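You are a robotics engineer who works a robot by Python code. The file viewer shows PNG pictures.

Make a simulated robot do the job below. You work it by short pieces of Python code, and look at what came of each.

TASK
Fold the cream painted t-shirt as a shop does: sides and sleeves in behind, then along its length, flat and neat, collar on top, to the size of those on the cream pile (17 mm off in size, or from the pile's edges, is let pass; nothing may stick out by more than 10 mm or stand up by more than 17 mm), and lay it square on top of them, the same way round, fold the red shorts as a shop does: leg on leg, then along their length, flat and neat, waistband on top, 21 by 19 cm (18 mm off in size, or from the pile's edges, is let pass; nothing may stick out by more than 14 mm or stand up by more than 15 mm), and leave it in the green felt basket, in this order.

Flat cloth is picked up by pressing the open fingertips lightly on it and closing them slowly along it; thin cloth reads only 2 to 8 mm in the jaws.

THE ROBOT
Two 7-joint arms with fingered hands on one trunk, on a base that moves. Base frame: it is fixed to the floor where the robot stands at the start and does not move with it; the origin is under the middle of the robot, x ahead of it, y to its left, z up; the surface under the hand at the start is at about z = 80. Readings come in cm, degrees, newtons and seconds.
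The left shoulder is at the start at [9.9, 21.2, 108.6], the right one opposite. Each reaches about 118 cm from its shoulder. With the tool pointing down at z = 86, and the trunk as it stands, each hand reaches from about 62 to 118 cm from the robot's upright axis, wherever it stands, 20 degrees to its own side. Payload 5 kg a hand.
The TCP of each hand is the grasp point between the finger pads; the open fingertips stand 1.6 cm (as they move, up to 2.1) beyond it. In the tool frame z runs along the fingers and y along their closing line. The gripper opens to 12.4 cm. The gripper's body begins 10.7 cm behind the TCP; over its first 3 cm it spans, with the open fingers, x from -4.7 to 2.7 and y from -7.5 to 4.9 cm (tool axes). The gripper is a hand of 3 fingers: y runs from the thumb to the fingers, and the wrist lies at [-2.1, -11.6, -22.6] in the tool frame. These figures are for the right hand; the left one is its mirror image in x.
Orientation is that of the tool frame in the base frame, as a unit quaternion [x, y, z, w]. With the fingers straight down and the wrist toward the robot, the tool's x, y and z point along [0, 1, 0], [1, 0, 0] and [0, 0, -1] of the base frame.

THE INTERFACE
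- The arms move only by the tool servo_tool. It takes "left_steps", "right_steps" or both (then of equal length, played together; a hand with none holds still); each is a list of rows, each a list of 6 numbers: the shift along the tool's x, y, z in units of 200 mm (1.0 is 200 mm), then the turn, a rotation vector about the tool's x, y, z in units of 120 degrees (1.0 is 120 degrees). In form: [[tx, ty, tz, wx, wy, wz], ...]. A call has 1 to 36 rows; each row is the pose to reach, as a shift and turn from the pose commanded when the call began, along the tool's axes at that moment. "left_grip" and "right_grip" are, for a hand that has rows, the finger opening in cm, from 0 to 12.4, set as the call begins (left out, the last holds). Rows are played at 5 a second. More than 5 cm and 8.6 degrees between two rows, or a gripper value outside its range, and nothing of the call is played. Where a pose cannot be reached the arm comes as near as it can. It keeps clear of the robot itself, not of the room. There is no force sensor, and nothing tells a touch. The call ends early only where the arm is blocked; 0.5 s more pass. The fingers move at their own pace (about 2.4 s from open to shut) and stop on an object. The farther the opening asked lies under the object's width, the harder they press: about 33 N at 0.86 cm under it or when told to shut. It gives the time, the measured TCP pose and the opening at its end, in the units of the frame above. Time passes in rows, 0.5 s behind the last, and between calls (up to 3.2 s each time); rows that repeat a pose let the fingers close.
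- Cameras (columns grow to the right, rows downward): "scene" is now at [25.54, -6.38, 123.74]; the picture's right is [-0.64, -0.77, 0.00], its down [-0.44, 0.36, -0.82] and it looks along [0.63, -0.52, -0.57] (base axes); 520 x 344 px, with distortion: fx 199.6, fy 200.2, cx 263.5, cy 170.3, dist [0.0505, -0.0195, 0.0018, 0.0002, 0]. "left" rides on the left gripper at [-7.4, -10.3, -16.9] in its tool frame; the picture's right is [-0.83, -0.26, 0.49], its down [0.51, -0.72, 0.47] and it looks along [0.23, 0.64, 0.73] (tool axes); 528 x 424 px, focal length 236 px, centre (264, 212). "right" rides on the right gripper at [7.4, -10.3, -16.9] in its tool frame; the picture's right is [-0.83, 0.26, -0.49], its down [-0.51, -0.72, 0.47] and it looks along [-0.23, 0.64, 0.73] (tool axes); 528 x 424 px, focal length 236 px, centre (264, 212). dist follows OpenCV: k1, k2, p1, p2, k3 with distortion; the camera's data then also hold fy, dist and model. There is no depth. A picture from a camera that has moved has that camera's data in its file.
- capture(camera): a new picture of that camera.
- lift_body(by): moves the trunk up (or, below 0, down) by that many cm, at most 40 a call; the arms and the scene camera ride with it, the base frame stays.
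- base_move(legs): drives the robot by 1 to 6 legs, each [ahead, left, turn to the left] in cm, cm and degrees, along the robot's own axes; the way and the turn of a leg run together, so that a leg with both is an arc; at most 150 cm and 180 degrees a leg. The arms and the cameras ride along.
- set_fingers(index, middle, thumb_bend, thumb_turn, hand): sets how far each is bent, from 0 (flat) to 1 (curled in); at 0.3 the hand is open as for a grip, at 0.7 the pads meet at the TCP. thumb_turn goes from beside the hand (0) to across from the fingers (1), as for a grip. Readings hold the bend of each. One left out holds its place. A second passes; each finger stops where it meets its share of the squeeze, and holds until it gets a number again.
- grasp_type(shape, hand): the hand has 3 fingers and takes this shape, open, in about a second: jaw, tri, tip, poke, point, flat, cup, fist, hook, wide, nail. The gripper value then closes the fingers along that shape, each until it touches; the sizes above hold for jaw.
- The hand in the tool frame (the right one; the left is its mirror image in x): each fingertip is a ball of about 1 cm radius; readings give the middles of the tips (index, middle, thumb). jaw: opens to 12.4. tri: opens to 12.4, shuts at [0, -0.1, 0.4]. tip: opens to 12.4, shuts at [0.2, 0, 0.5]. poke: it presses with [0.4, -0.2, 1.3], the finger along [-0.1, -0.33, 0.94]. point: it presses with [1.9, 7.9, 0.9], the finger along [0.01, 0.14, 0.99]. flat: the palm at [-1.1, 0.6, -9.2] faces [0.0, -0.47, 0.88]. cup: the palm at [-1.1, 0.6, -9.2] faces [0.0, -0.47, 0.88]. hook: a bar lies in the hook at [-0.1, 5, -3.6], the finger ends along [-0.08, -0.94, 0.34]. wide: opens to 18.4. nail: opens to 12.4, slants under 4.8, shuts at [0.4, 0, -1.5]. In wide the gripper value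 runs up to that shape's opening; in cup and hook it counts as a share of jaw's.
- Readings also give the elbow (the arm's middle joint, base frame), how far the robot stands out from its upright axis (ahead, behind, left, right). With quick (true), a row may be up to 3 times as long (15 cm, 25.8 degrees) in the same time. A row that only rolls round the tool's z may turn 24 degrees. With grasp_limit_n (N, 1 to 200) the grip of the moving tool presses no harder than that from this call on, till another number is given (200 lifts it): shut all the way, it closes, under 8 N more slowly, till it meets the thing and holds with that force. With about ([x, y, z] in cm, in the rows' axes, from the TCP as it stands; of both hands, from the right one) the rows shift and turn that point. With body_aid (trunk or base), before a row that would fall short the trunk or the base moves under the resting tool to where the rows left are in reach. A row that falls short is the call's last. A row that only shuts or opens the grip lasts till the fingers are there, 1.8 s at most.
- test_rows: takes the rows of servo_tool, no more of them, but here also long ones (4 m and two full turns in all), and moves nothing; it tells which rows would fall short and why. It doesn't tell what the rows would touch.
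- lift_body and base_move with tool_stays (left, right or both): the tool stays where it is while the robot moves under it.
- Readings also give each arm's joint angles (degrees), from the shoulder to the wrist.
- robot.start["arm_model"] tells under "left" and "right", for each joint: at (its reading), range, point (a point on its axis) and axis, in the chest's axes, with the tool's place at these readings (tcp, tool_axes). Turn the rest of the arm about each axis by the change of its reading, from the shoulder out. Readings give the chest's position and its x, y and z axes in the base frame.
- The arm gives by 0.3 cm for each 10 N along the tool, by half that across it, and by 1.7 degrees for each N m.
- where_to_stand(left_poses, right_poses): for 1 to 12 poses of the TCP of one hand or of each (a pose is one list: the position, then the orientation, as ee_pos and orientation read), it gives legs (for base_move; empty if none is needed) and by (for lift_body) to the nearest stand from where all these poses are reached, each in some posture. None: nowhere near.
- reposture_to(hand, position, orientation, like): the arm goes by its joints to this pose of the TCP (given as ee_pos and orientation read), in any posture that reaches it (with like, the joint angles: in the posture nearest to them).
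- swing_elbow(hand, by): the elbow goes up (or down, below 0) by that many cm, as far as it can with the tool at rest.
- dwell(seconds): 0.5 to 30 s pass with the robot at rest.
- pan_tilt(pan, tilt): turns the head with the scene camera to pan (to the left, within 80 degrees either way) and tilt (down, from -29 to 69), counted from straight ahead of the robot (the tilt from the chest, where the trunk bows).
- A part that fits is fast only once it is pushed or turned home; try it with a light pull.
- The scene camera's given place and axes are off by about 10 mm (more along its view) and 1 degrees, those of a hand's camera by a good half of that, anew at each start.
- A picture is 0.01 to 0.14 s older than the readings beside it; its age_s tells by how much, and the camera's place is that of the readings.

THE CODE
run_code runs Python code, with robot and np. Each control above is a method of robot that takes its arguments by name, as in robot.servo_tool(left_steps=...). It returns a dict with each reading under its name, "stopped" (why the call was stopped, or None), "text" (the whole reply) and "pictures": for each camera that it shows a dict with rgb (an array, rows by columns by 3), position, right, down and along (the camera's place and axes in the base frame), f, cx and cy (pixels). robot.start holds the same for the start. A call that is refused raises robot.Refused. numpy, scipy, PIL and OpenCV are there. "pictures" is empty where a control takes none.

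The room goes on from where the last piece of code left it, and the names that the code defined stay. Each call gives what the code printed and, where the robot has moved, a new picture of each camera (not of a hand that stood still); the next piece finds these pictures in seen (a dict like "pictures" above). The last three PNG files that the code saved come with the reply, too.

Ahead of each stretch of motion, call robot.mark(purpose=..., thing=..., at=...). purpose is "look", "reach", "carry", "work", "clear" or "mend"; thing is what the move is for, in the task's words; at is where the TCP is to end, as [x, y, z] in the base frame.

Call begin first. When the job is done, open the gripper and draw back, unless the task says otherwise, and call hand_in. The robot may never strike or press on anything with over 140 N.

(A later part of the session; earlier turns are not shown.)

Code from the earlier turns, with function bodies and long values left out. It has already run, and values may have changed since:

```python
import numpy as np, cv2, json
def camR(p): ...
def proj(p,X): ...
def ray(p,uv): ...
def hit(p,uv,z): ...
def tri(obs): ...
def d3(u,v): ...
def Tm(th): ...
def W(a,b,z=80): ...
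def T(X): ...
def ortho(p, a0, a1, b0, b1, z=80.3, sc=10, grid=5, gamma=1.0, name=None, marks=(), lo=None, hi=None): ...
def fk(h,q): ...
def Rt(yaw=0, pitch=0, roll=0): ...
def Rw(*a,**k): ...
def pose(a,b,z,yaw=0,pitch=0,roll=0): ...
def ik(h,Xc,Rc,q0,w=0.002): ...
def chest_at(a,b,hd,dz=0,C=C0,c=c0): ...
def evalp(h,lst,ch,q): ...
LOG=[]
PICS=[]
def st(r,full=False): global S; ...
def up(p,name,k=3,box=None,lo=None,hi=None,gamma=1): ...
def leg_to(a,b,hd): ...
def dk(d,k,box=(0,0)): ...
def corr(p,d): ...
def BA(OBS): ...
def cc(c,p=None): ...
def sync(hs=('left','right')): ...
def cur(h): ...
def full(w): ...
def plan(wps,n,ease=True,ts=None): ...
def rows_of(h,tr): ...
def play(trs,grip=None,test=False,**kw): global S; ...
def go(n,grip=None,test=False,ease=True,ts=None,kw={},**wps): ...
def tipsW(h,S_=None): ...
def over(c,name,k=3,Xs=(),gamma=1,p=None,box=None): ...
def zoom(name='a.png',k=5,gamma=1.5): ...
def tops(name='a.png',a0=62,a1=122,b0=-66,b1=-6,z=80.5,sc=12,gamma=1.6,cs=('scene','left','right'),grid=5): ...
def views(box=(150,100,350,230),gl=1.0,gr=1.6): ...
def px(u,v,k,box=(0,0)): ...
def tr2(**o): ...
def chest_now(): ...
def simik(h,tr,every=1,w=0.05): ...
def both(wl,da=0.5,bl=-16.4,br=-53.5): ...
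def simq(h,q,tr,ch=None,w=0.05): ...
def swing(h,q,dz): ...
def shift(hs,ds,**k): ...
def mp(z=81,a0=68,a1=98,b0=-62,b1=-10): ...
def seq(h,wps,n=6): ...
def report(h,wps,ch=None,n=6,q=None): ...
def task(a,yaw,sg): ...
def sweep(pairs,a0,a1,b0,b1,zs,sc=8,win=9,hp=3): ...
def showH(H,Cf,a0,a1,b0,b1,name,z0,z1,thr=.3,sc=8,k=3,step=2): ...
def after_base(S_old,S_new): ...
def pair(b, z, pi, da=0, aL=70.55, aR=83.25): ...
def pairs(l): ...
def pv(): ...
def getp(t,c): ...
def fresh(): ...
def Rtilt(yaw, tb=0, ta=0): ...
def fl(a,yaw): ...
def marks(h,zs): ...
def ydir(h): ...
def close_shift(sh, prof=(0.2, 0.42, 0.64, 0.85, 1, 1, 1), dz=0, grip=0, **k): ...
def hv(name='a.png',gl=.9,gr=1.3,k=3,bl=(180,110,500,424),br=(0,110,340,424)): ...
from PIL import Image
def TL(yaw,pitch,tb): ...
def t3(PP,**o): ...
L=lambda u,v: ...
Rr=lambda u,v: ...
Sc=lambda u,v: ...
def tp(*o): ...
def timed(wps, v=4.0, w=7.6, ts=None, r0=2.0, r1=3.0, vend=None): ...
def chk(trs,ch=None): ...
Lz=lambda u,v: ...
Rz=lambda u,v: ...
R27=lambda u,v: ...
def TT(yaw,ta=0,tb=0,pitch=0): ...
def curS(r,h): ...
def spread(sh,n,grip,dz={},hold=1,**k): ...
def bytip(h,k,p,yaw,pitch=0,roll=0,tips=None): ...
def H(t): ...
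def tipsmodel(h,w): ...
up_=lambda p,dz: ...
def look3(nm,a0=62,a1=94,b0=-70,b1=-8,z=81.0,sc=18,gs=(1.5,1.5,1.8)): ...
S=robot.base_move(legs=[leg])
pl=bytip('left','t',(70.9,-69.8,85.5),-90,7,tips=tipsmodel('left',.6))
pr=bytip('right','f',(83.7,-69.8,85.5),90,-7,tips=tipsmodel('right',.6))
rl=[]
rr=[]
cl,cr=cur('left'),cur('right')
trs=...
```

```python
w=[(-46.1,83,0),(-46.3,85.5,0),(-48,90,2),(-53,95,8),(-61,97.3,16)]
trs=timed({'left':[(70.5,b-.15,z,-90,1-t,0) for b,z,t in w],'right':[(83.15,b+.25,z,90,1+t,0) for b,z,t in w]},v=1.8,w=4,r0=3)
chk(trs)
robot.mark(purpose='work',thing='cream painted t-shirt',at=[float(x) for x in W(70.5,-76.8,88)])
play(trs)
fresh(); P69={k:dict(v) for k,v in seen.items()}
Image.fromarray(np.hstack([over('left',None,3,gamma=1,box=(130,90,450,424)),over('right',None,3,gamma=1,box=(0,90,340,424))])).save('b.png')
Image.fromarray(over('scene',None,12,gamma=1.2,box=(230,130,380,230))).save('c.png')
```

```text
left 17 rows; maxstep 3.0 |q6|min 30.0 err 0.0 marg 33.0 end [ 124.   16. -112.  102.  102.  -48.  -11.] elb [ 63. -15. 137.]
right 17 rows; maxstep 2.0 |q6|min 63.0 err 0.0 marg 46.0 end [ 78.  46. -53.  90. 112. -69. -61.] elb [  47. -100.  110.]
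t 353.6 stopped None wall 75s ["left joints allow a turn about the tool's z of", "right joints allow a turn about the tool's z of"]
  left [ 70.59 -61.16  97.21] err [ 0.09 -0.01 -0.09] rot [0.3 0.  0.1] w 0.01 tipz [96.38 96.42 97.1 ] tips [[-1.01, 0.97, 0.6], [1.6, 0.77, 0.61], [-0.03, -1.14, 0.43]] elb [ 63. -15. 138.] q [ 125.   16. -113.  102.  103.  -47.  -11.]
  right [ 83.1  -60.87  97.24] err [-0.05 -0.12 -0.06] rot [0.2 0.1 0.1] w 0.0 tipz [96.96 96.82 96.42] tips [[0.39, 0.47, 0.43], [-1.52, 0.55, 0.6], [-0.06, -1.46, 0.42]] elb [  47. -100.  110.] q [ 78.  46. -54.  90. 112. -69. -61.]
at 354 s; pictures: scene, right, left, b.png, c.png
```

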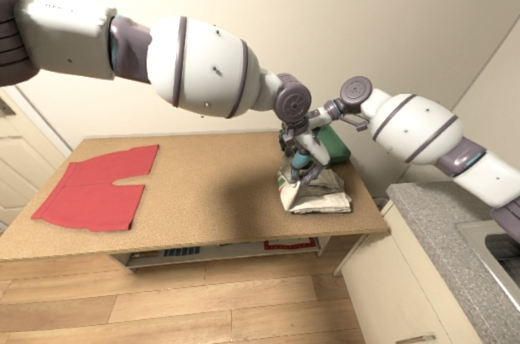

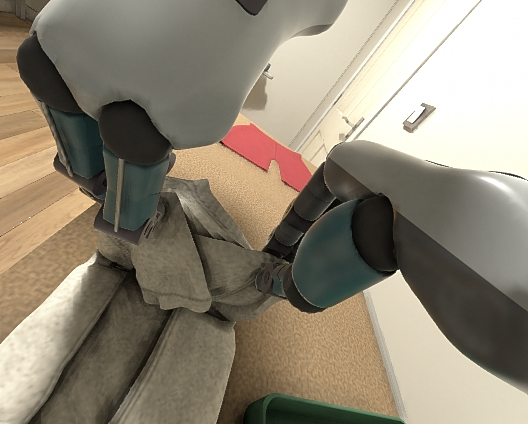

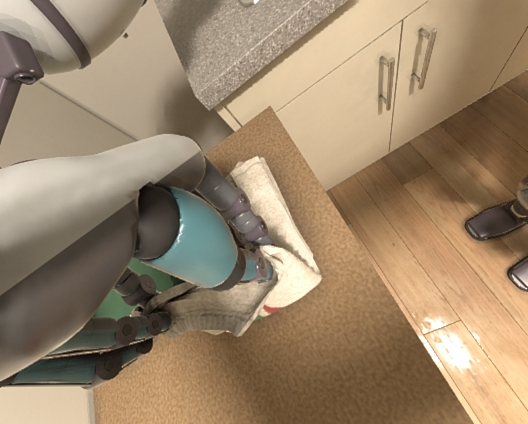

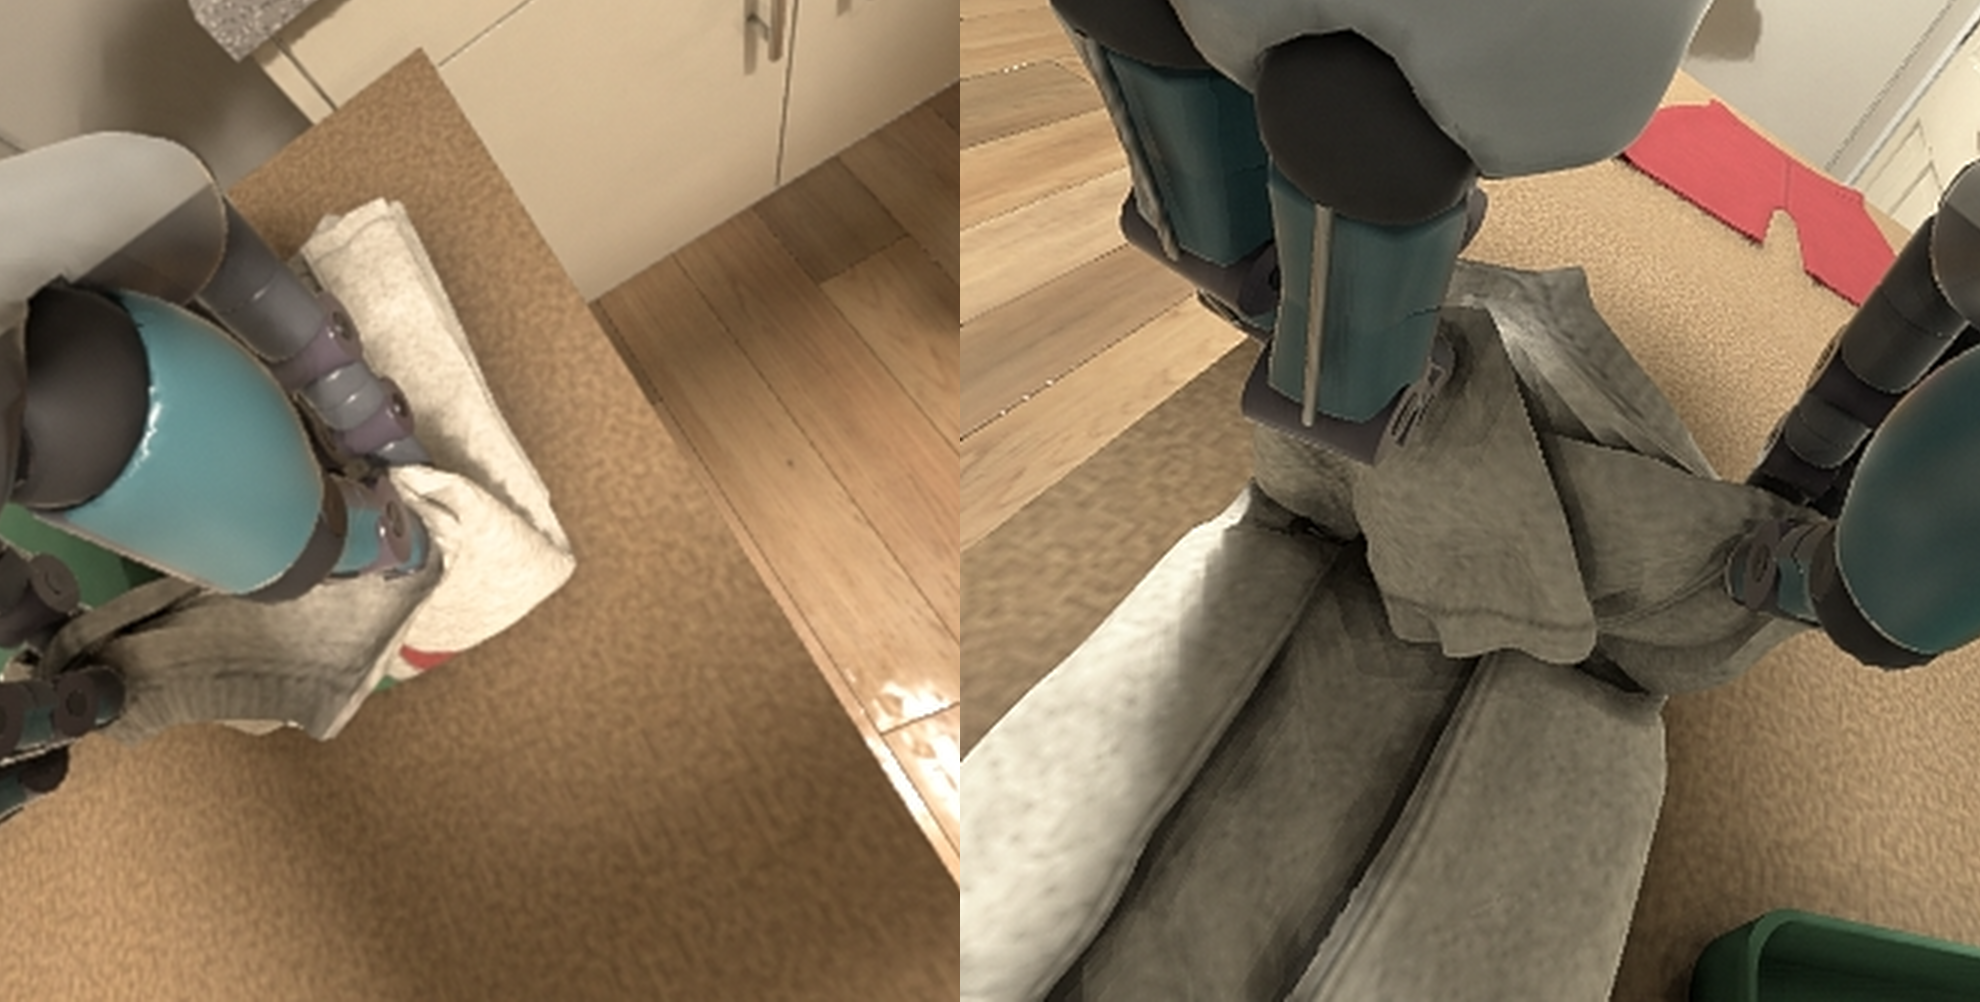

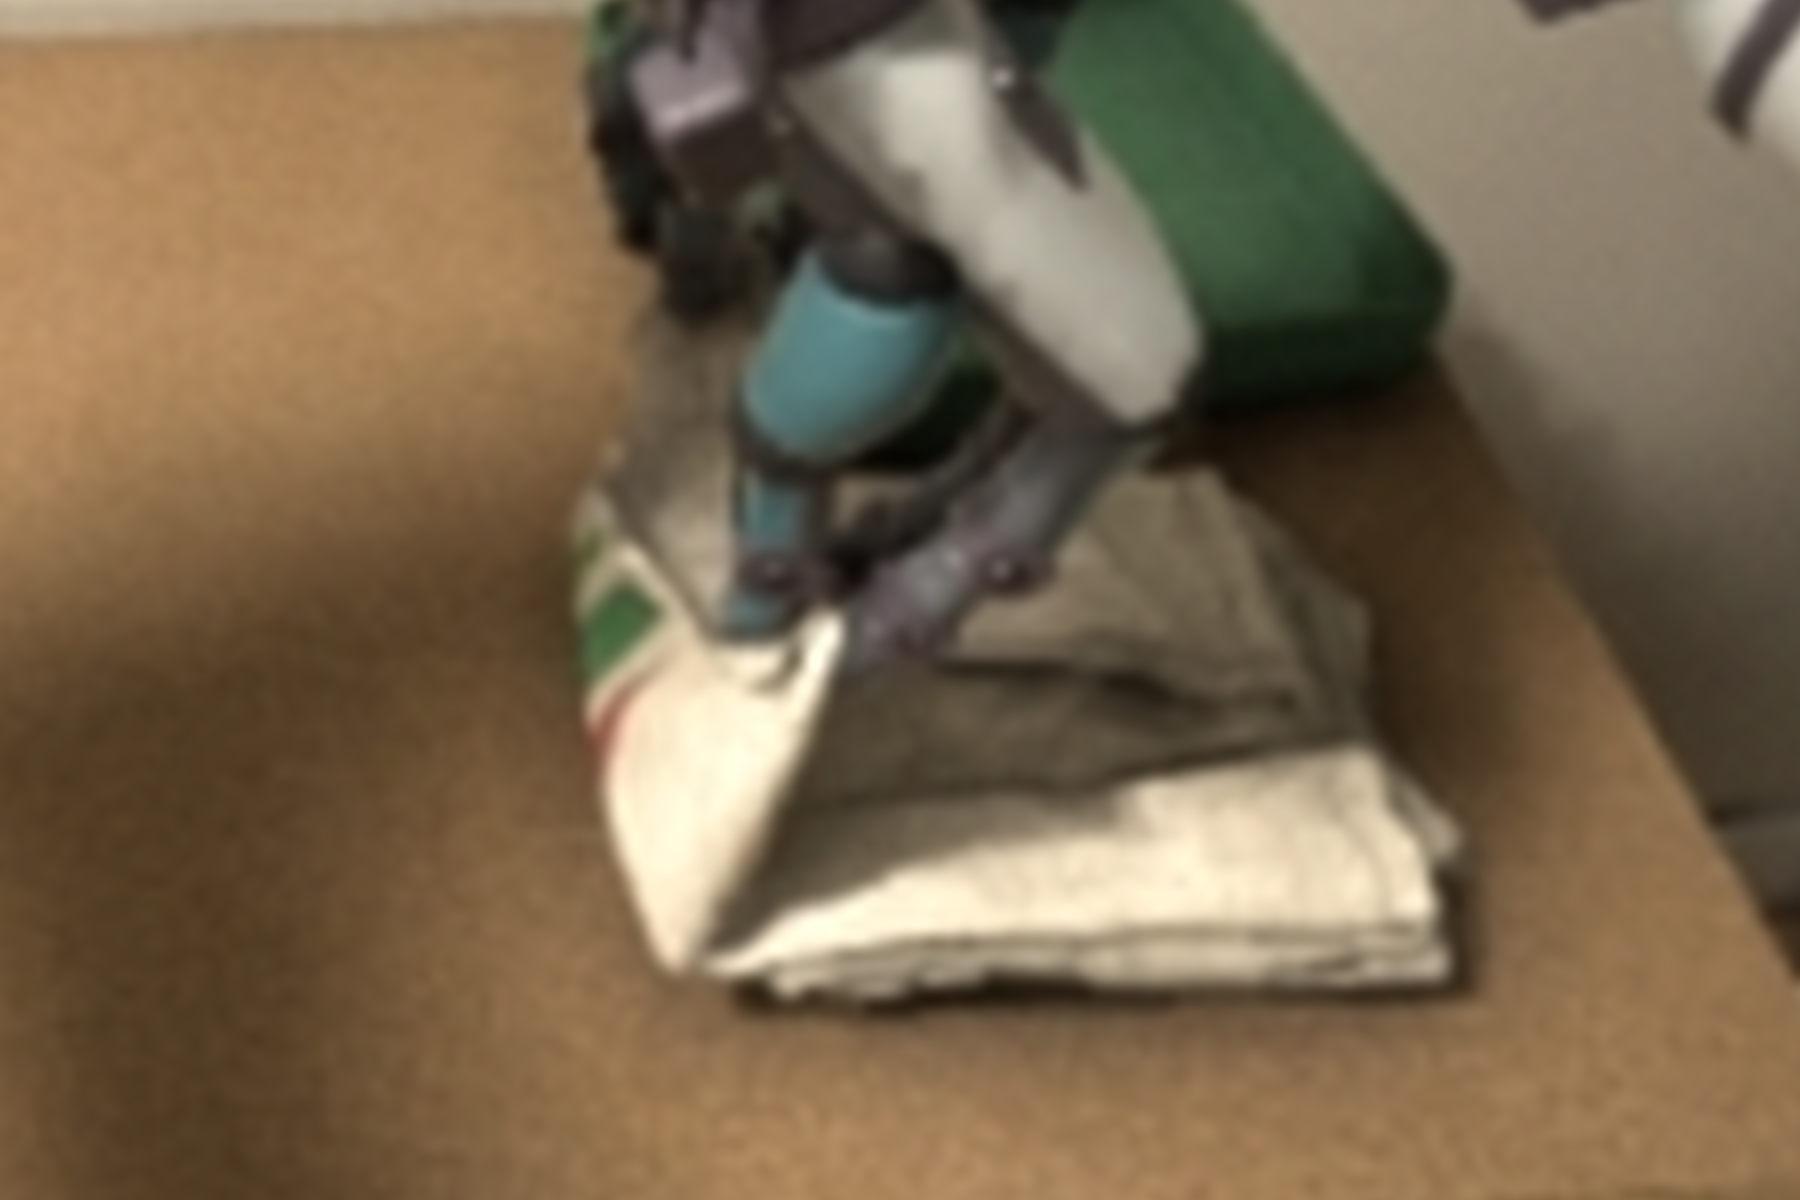

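```python
w=[(-63.5,101.2,20),(-69.2,99.0,25),(-73.7,94.3,30),(-76.1,89.6,33)]
trs=timed({'left':[(70.7,b+.35,z,-90,1-t,0) for b,z,t in w],'right':[(83.3,b-.35,z,90,1+t,0) for b,z,t in w]},v=1.5,w=4,vend=0.6)
chk(trs)
play(trs)
look3('P70',62,94,-92,-50,z=85.5,sc=18)
Image.fromarray(np.hstack([over('left',None,3,gamma=1,box=(130,90,450,424)),over('right',None,3,gamma=1,box=(0,90,340,424))])).save('b.png')
Image.fromarray(over('scene',None,14,gamma=1.2,box=(260,140,380,230))).save('c.png')
```

```text
left 19 rows; maxstep 2.0 |q6|min 48.0 err 0.0 marg 11.0 end [ 119.  -12. -116.   74.  105.  -61.   -9.] elb [ 63. -38. 132.]
right 19 rows; maxstep 2.0 |q6|min 69.0 err 0.0 marg 33.0 end [ 65.  49. -42.  69. 131. -81. -90.] elb [  41. -102.  106.]
t 361.3 stopped None wall 136s ["left joints allow a turn about the tool's z of", "right joints allow a turn about the tool's z of"]
  left [ 70.74 -75.78  89.52] err [ 0.04 -0.03 -0.08] rot [ 0.1 -0.   0. ] w 0.01 tipz [88.54 88.76 89.71] tips [[-0.99, 0.96, 0.55], [1.62, 0.6, 0.52], [0.11, -1.13, 0.49]] elb [ 63. -35. 121.] q [104.  -7. -97.  74.  84. -78.  -8.]
  right [ 83.25 -76.29  89.7 ] err [-0.05  0.16  0.1 ] rot [0.2 0.  0. ] w 0.0 tipz [89.6  89.51 88.54] tips [[0.39, 0.47, 0.43], [-1.52, 0.55, 0.6], [-0.06, -1.46, 0.42]] elb [  41. -102.  106.] q [ 66.  50. -44.  70. 132. -80. -90.]
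at 362 s; pictures: scene, right, left, a.png, b.png, c.png
```

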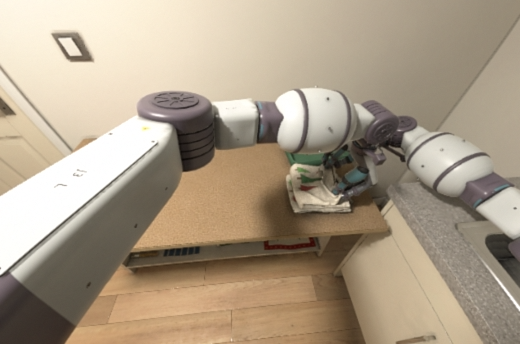

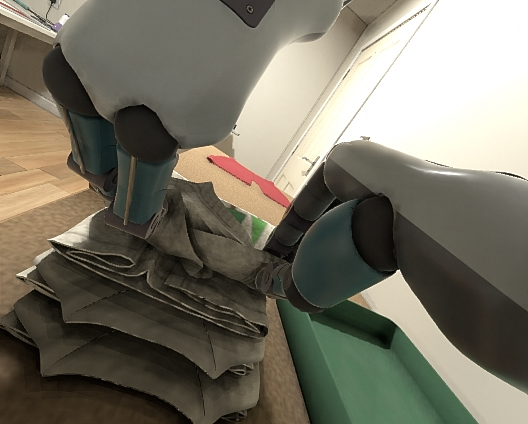

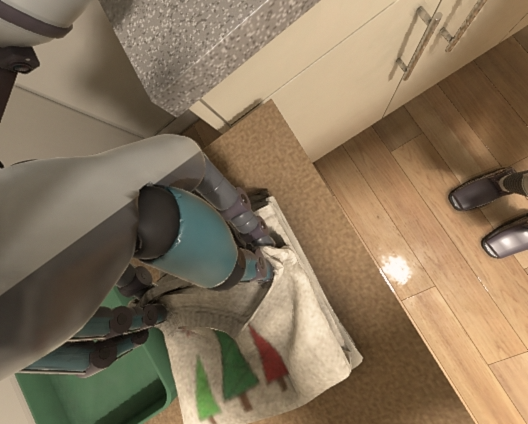

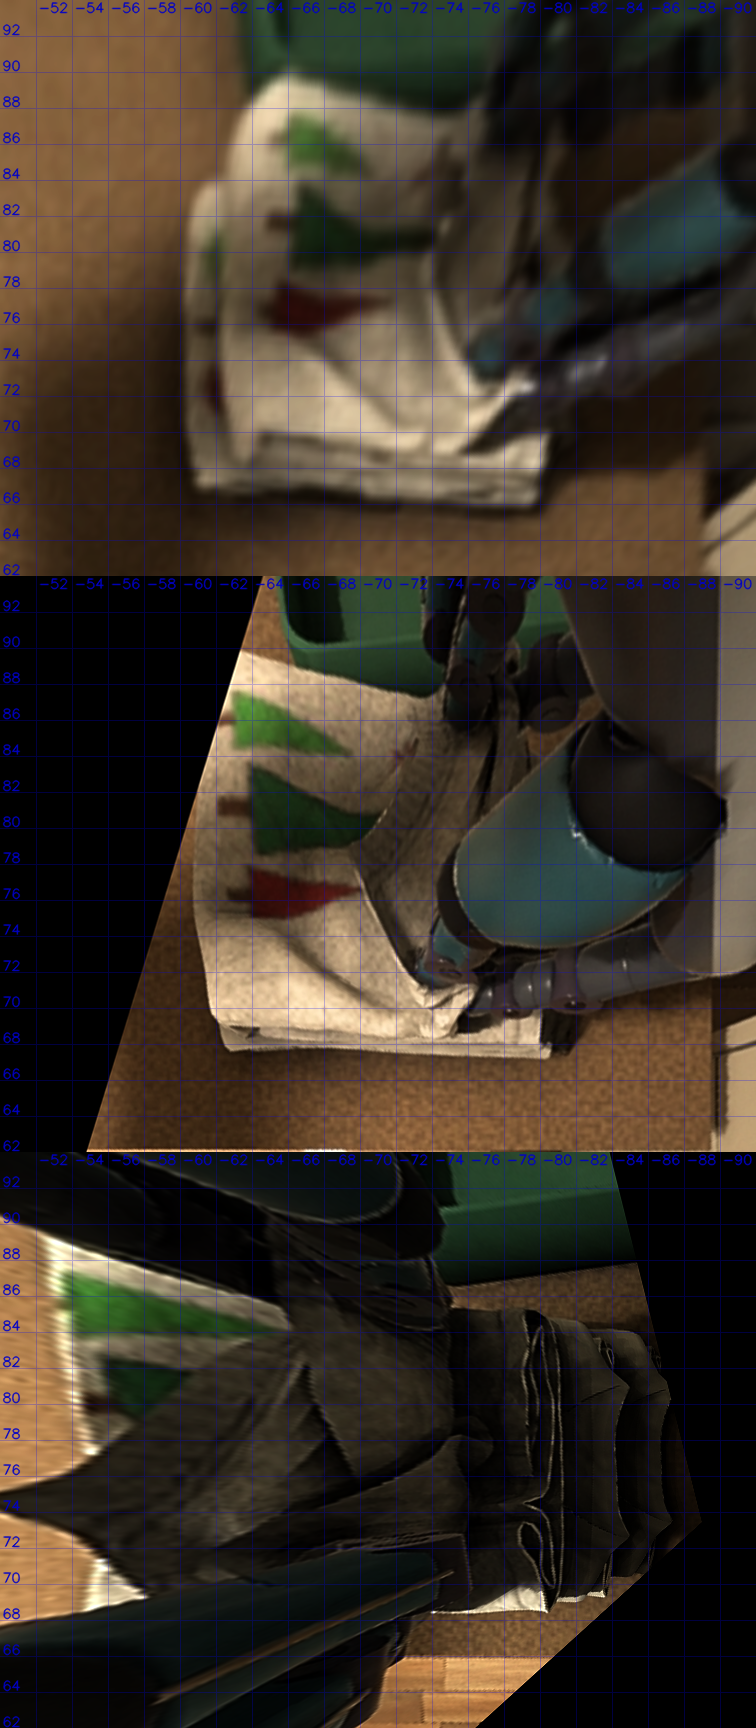

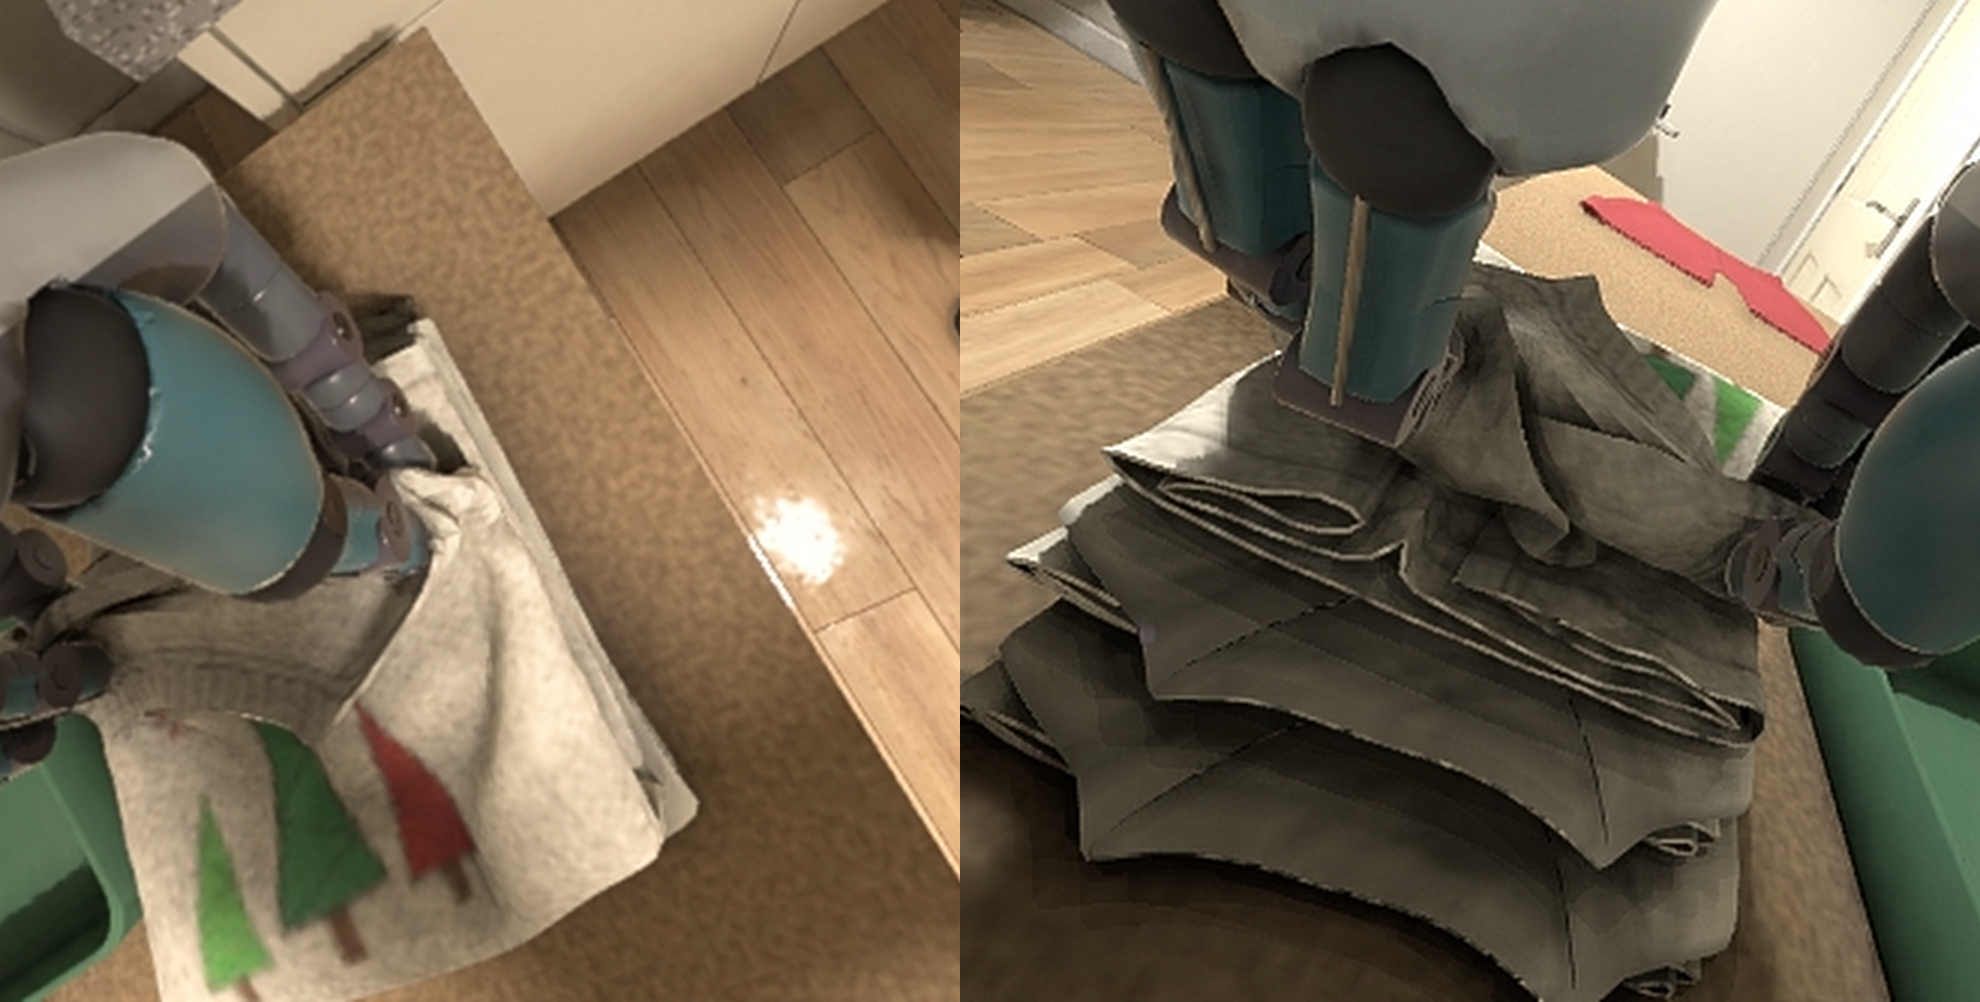

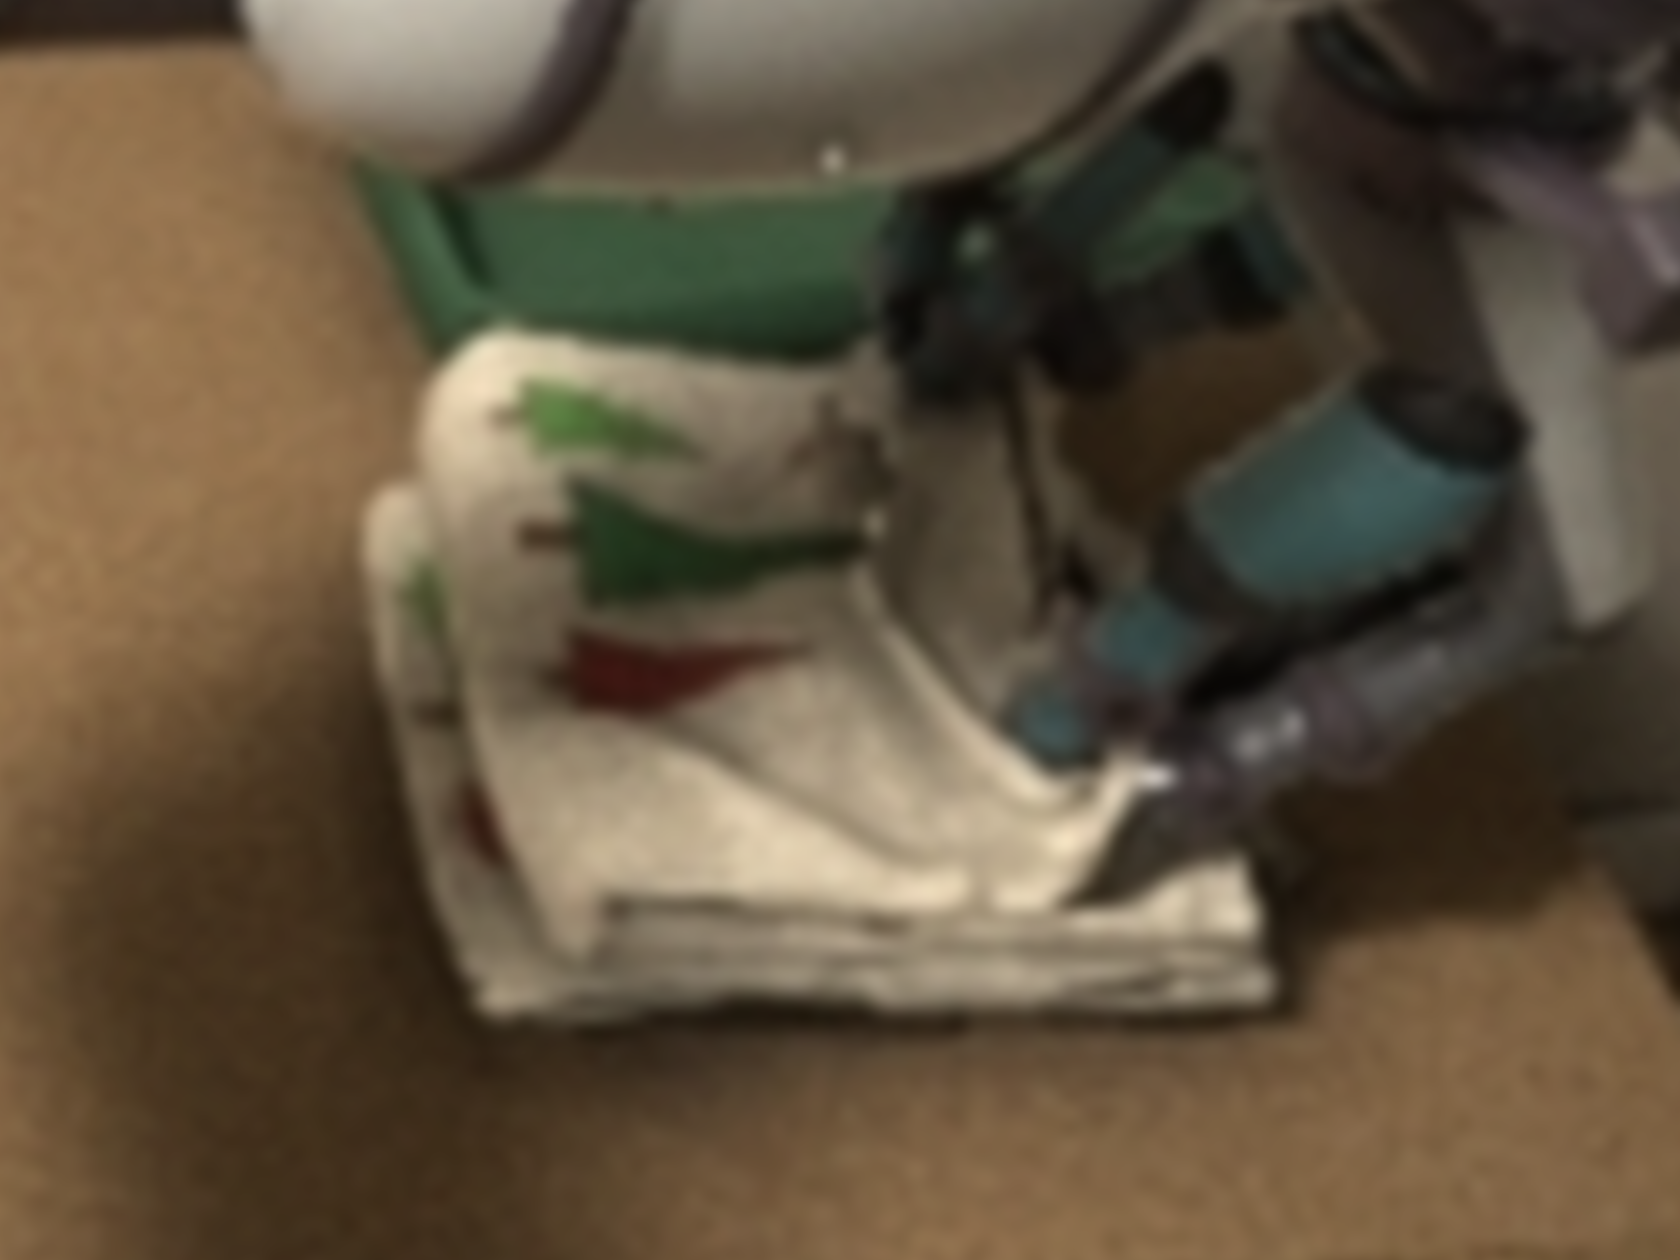

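```python
print(cur('left'),cur('right'))
look3('P71',60,95,-92,-52,z=86,sc=16)
```

```text
[ 70.7  -75.75  89.6  -90.   -32.     0.  ] [ 8.33000000e+01 -7.64500000e+01  8.96000000e+01  9.00000000e+01
  3.40000000e+01 -6.36110936e-15]
at 365 s; pictures: a.png
```

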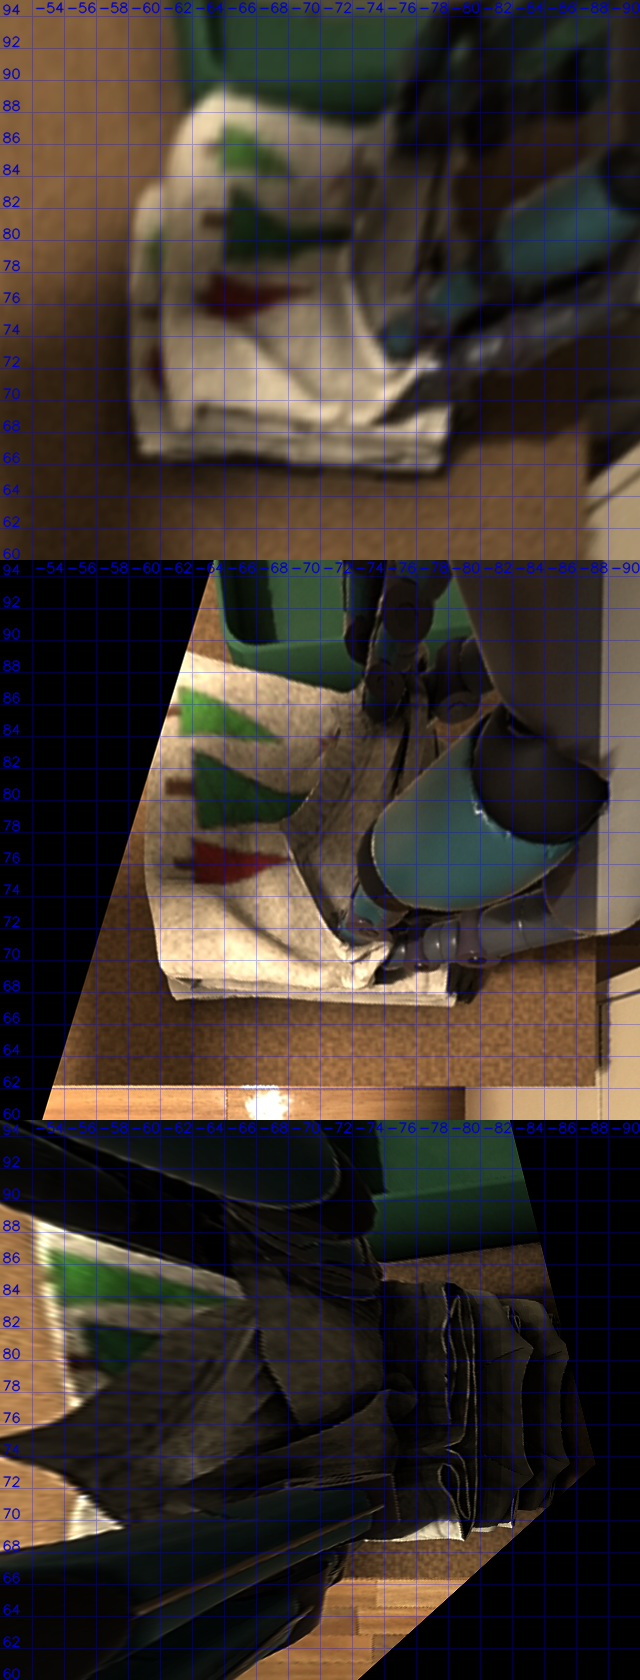

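```python
over('left','b.png',3,gamma=0.8,p=P71['left']);over('right','c.png',3,gamma=0.5,p=P71['right']);over('scene','a.png',6,gamma=0.9,p=P71['scene'],box=(240,110,480,300))
for h in ('left','right'): print(h,[T(x).round(2) for x in tipsW(h)],S[h+'_gripper_width'],T(P71[h]['position']).round(1))
print(T(P71['scene']['position']))
```

```text
left [array([ 69.75, -76.3 ,  88.54]), array([ 72.36, -76.01,  88.76]), array([ 70.85, -74.56,  89.71])] 0.01 [ 63.3 -76.  109.3]
right [array([ 82.86, -75.66,  89.6 ]), array([ 84.77, -75.5 ,  89.51]), array([ 83.31, -77.27,  88.54])] 0.0 [ 75.8 -94.4  97.9]
[ 31.65405758 -47.34474352 143.48      ]
at 365 s; pictures: b.png, c.png, a.png
```

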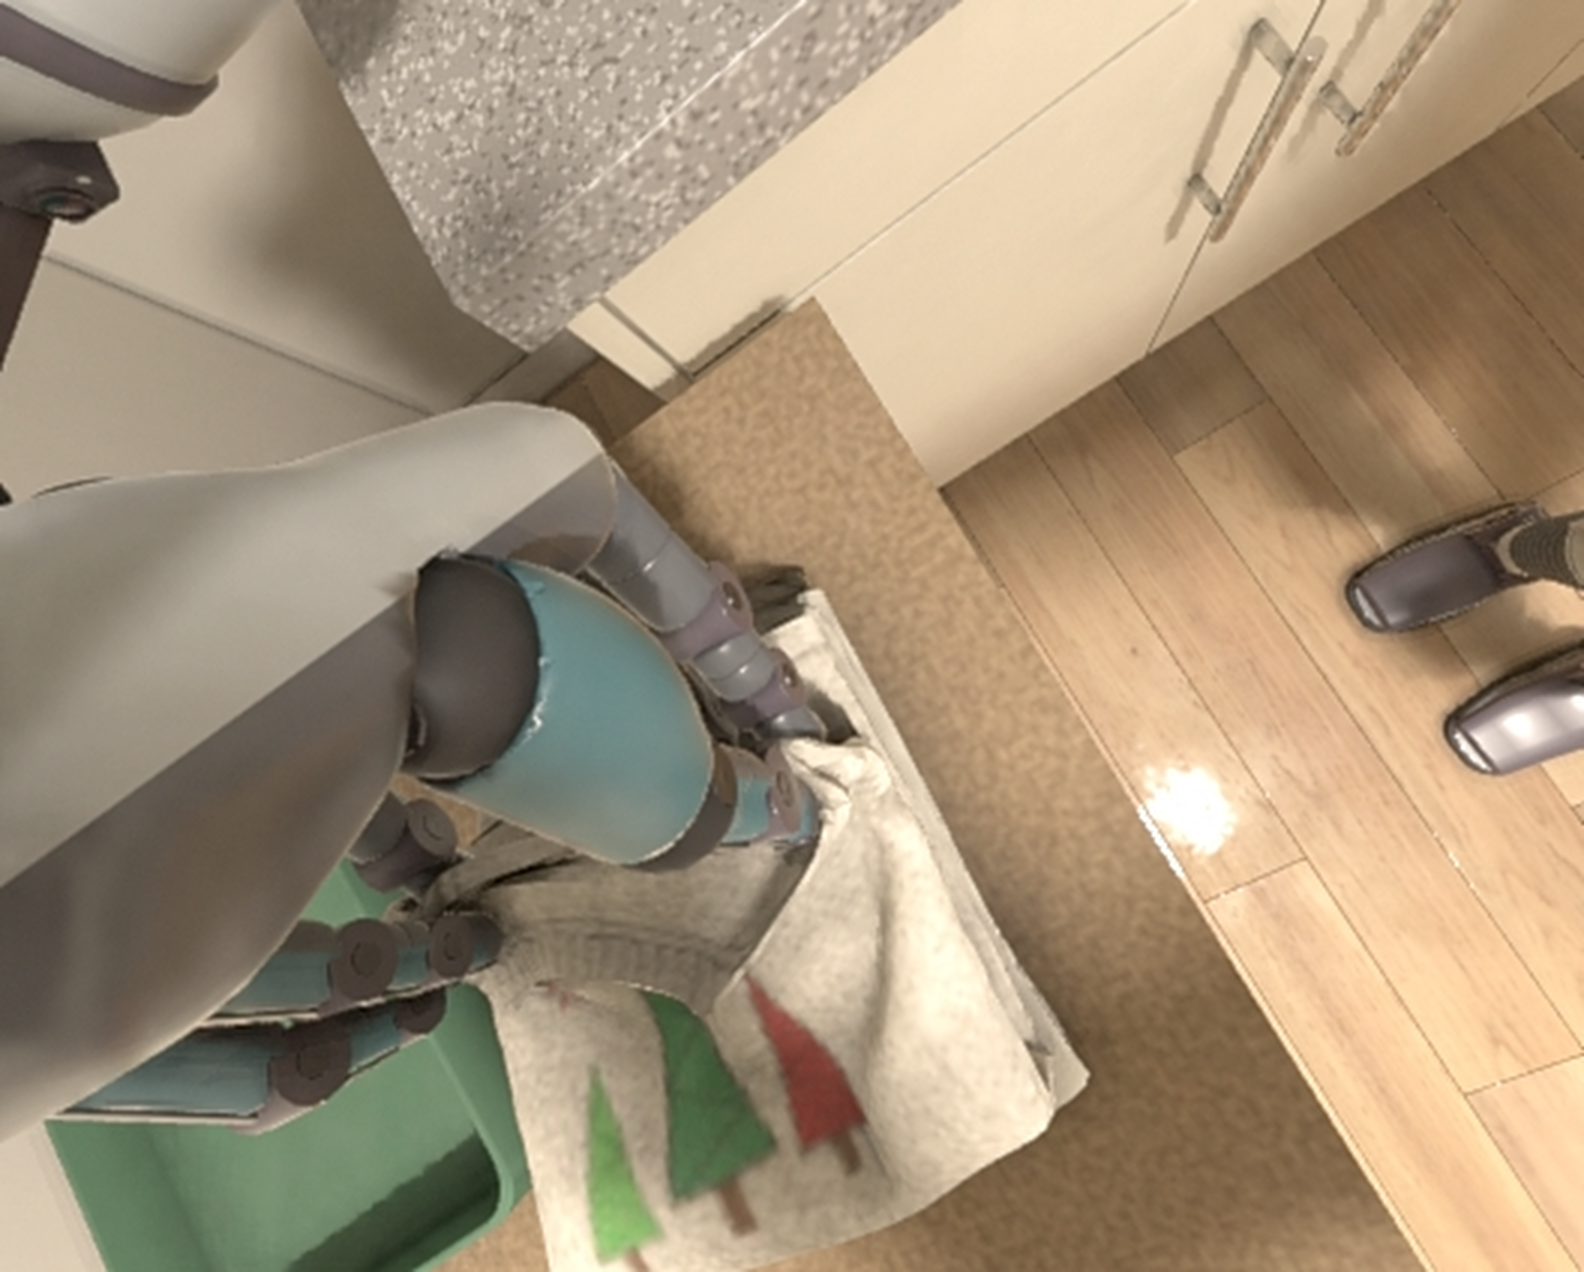

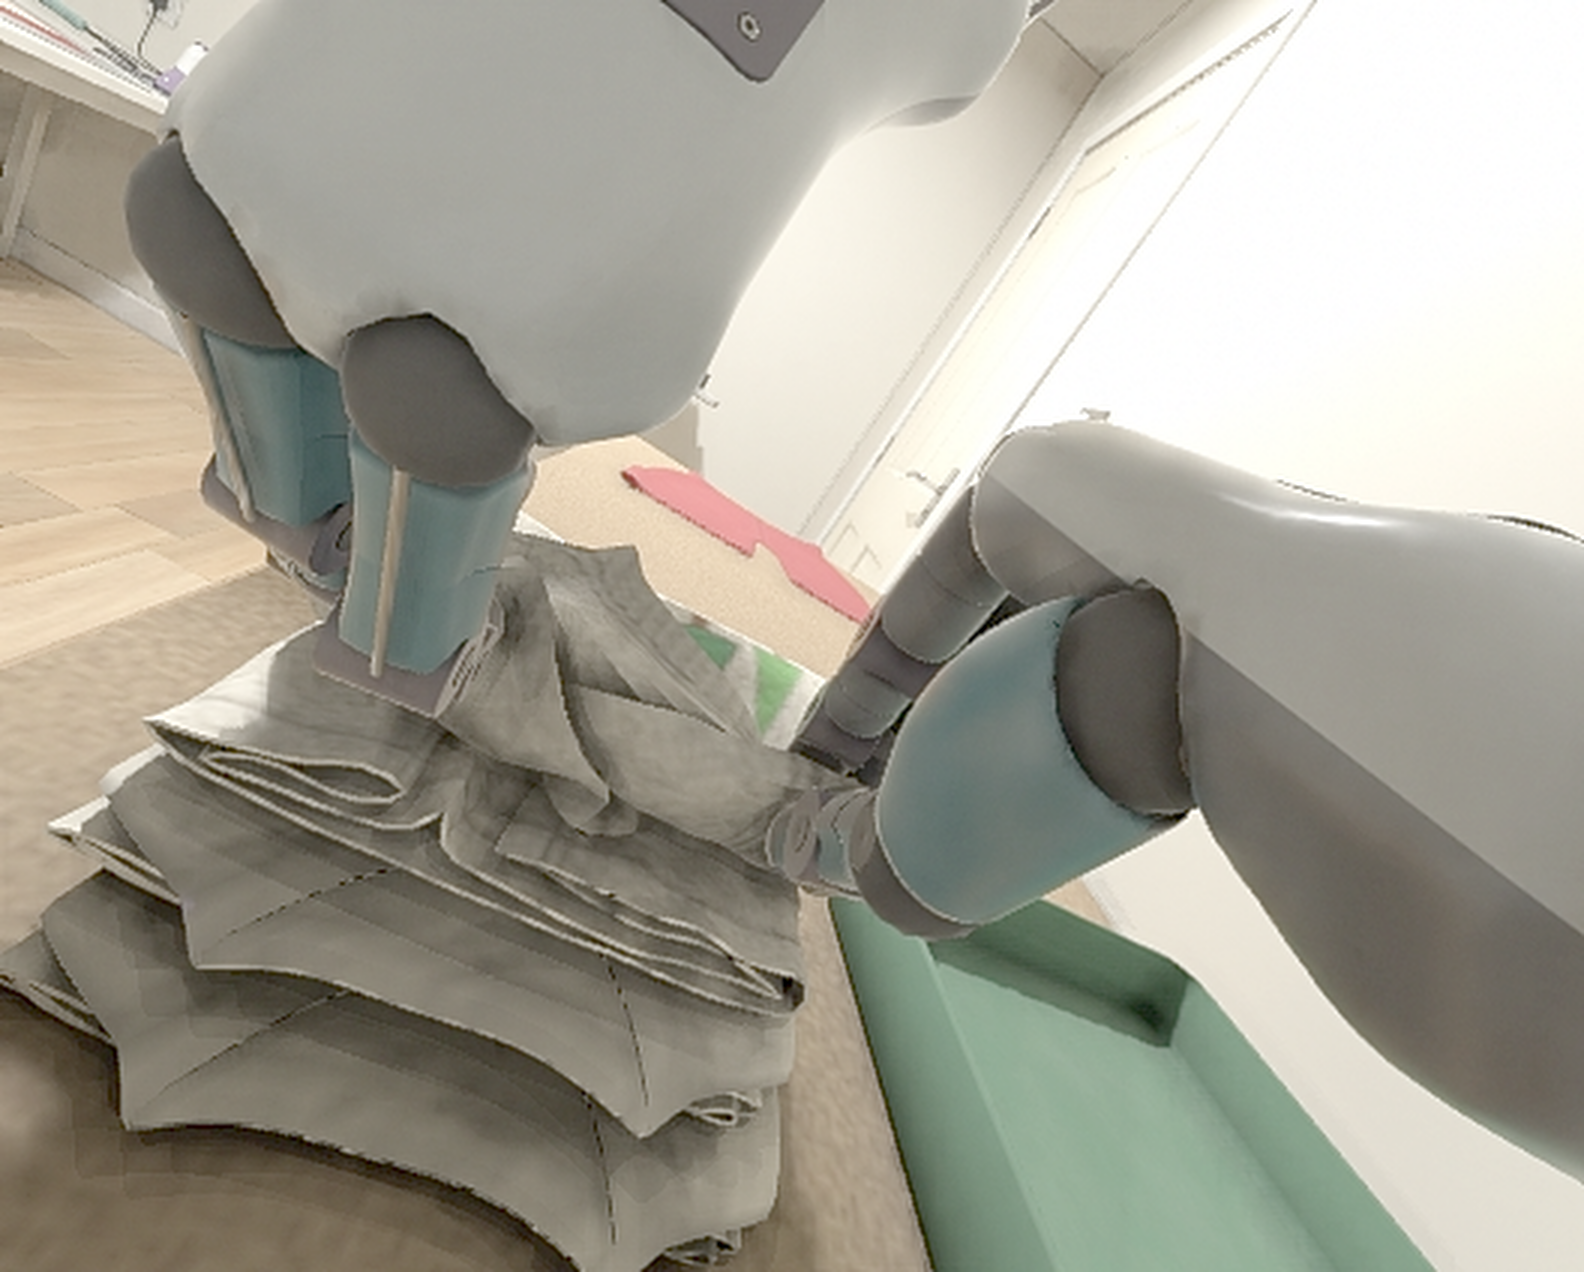

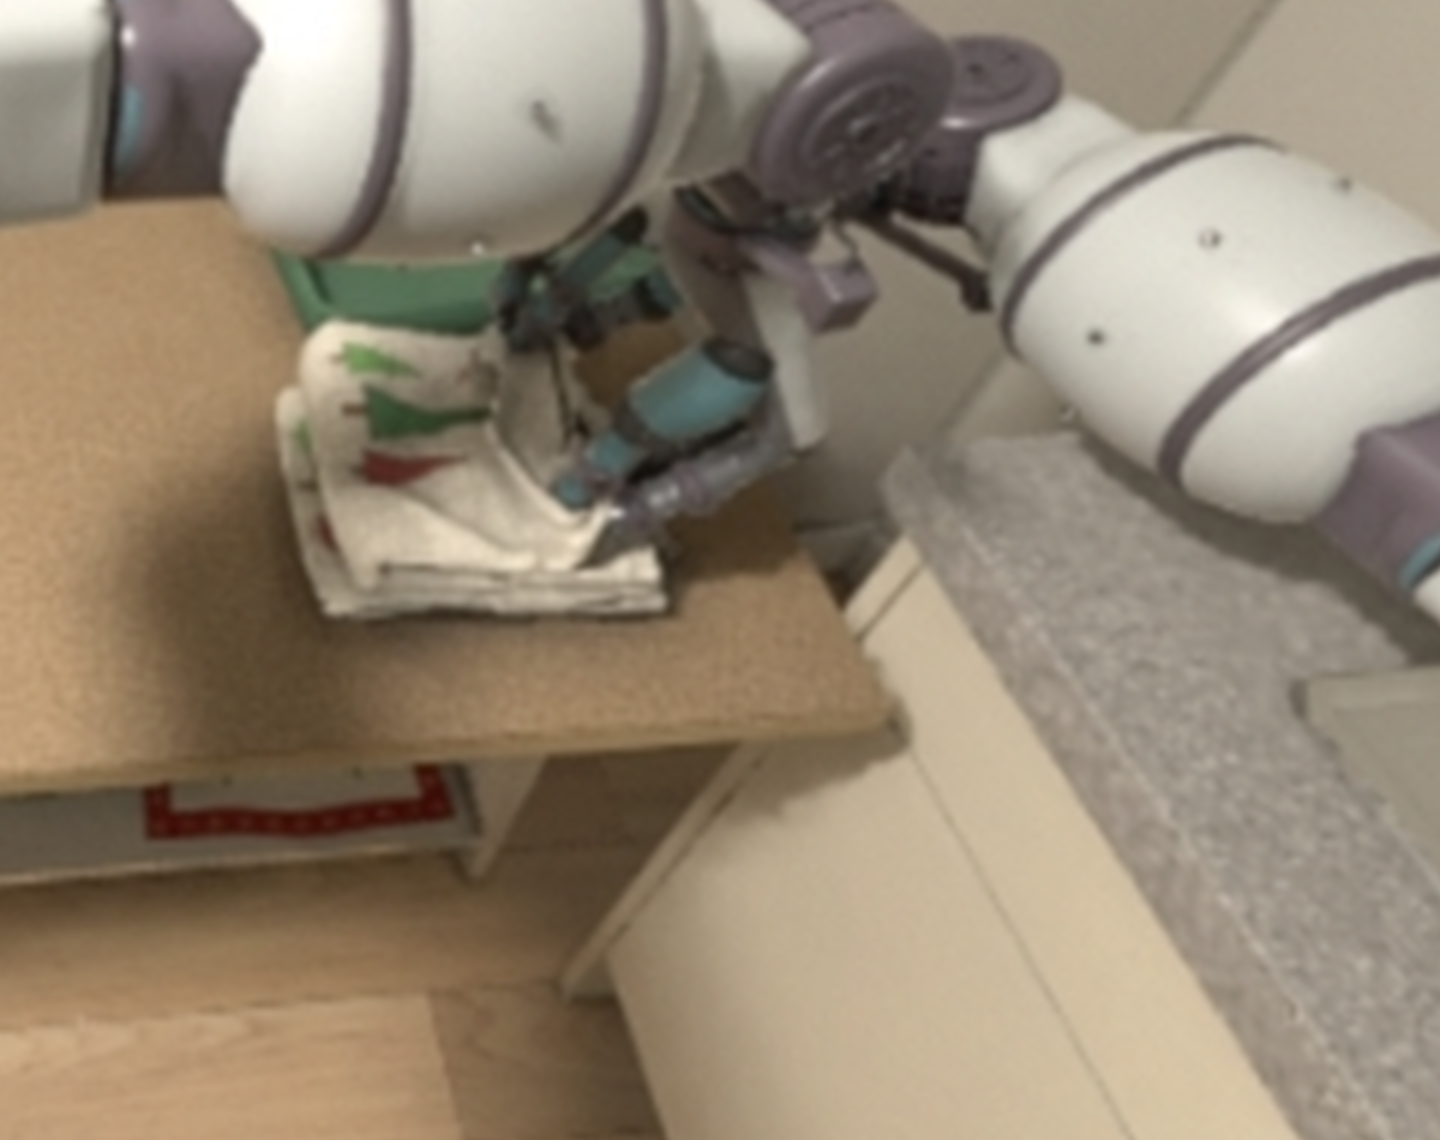

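```python
bx=(240,110)
for nm,l,s in [('red tip',(748,980),(440,462)),('red trunk',(852,1170),(343,470)),('lg tip',(597,1068),(420,372)),('dg trunk',(742,1232),(343,408)),('collar tip near',(708,1022),(487,420))]:
    print(nm,tp((P71,'left',px(*l,3)),(P71,'scene',px(*s,6,bx))))
# which earlier picture sets see the pile top from nearby
X=W(77,-72,83.3)
best=[]
for i,c,p in PICS:
    if c=='scene': continue
    q=cc(c,p); d=X-np.array(q['position']); 
    if d@np.array(q['along'])<=0: continue
    uv=proj(q,X)
    if 40<uv[0]<490 and 40<uv[1]<390: best.append((round(float(np.linalg.norm(d))),i,c,round(LOG[i]['t']),T(q['position']).round(0).tolist()))
best.sort(); print(best[:25])
```

```text
red tip ([76.53, -69.82, 85.89], [[-0.9, 1.0], [0.1, 0.4]])
red trunk ([75.64, -63.47, 86.96], [[-0.4, 0.5], [0.0, 0.1]])
lg tip ([82.54, -69.8, 87.42], [[-1.6, 1.3], [0.1, 0.5]])
dg trunk ([79.0, -63.93, 88.69], [[-0.4, 0.4], [0.0, 0.1]])
collar tip near ([74.67, -70.82, 91.93], [[-0.6, 0.6], [0.1, 0.2]])
[]
at 365 s; pictures: none, as the robot has not moved
```

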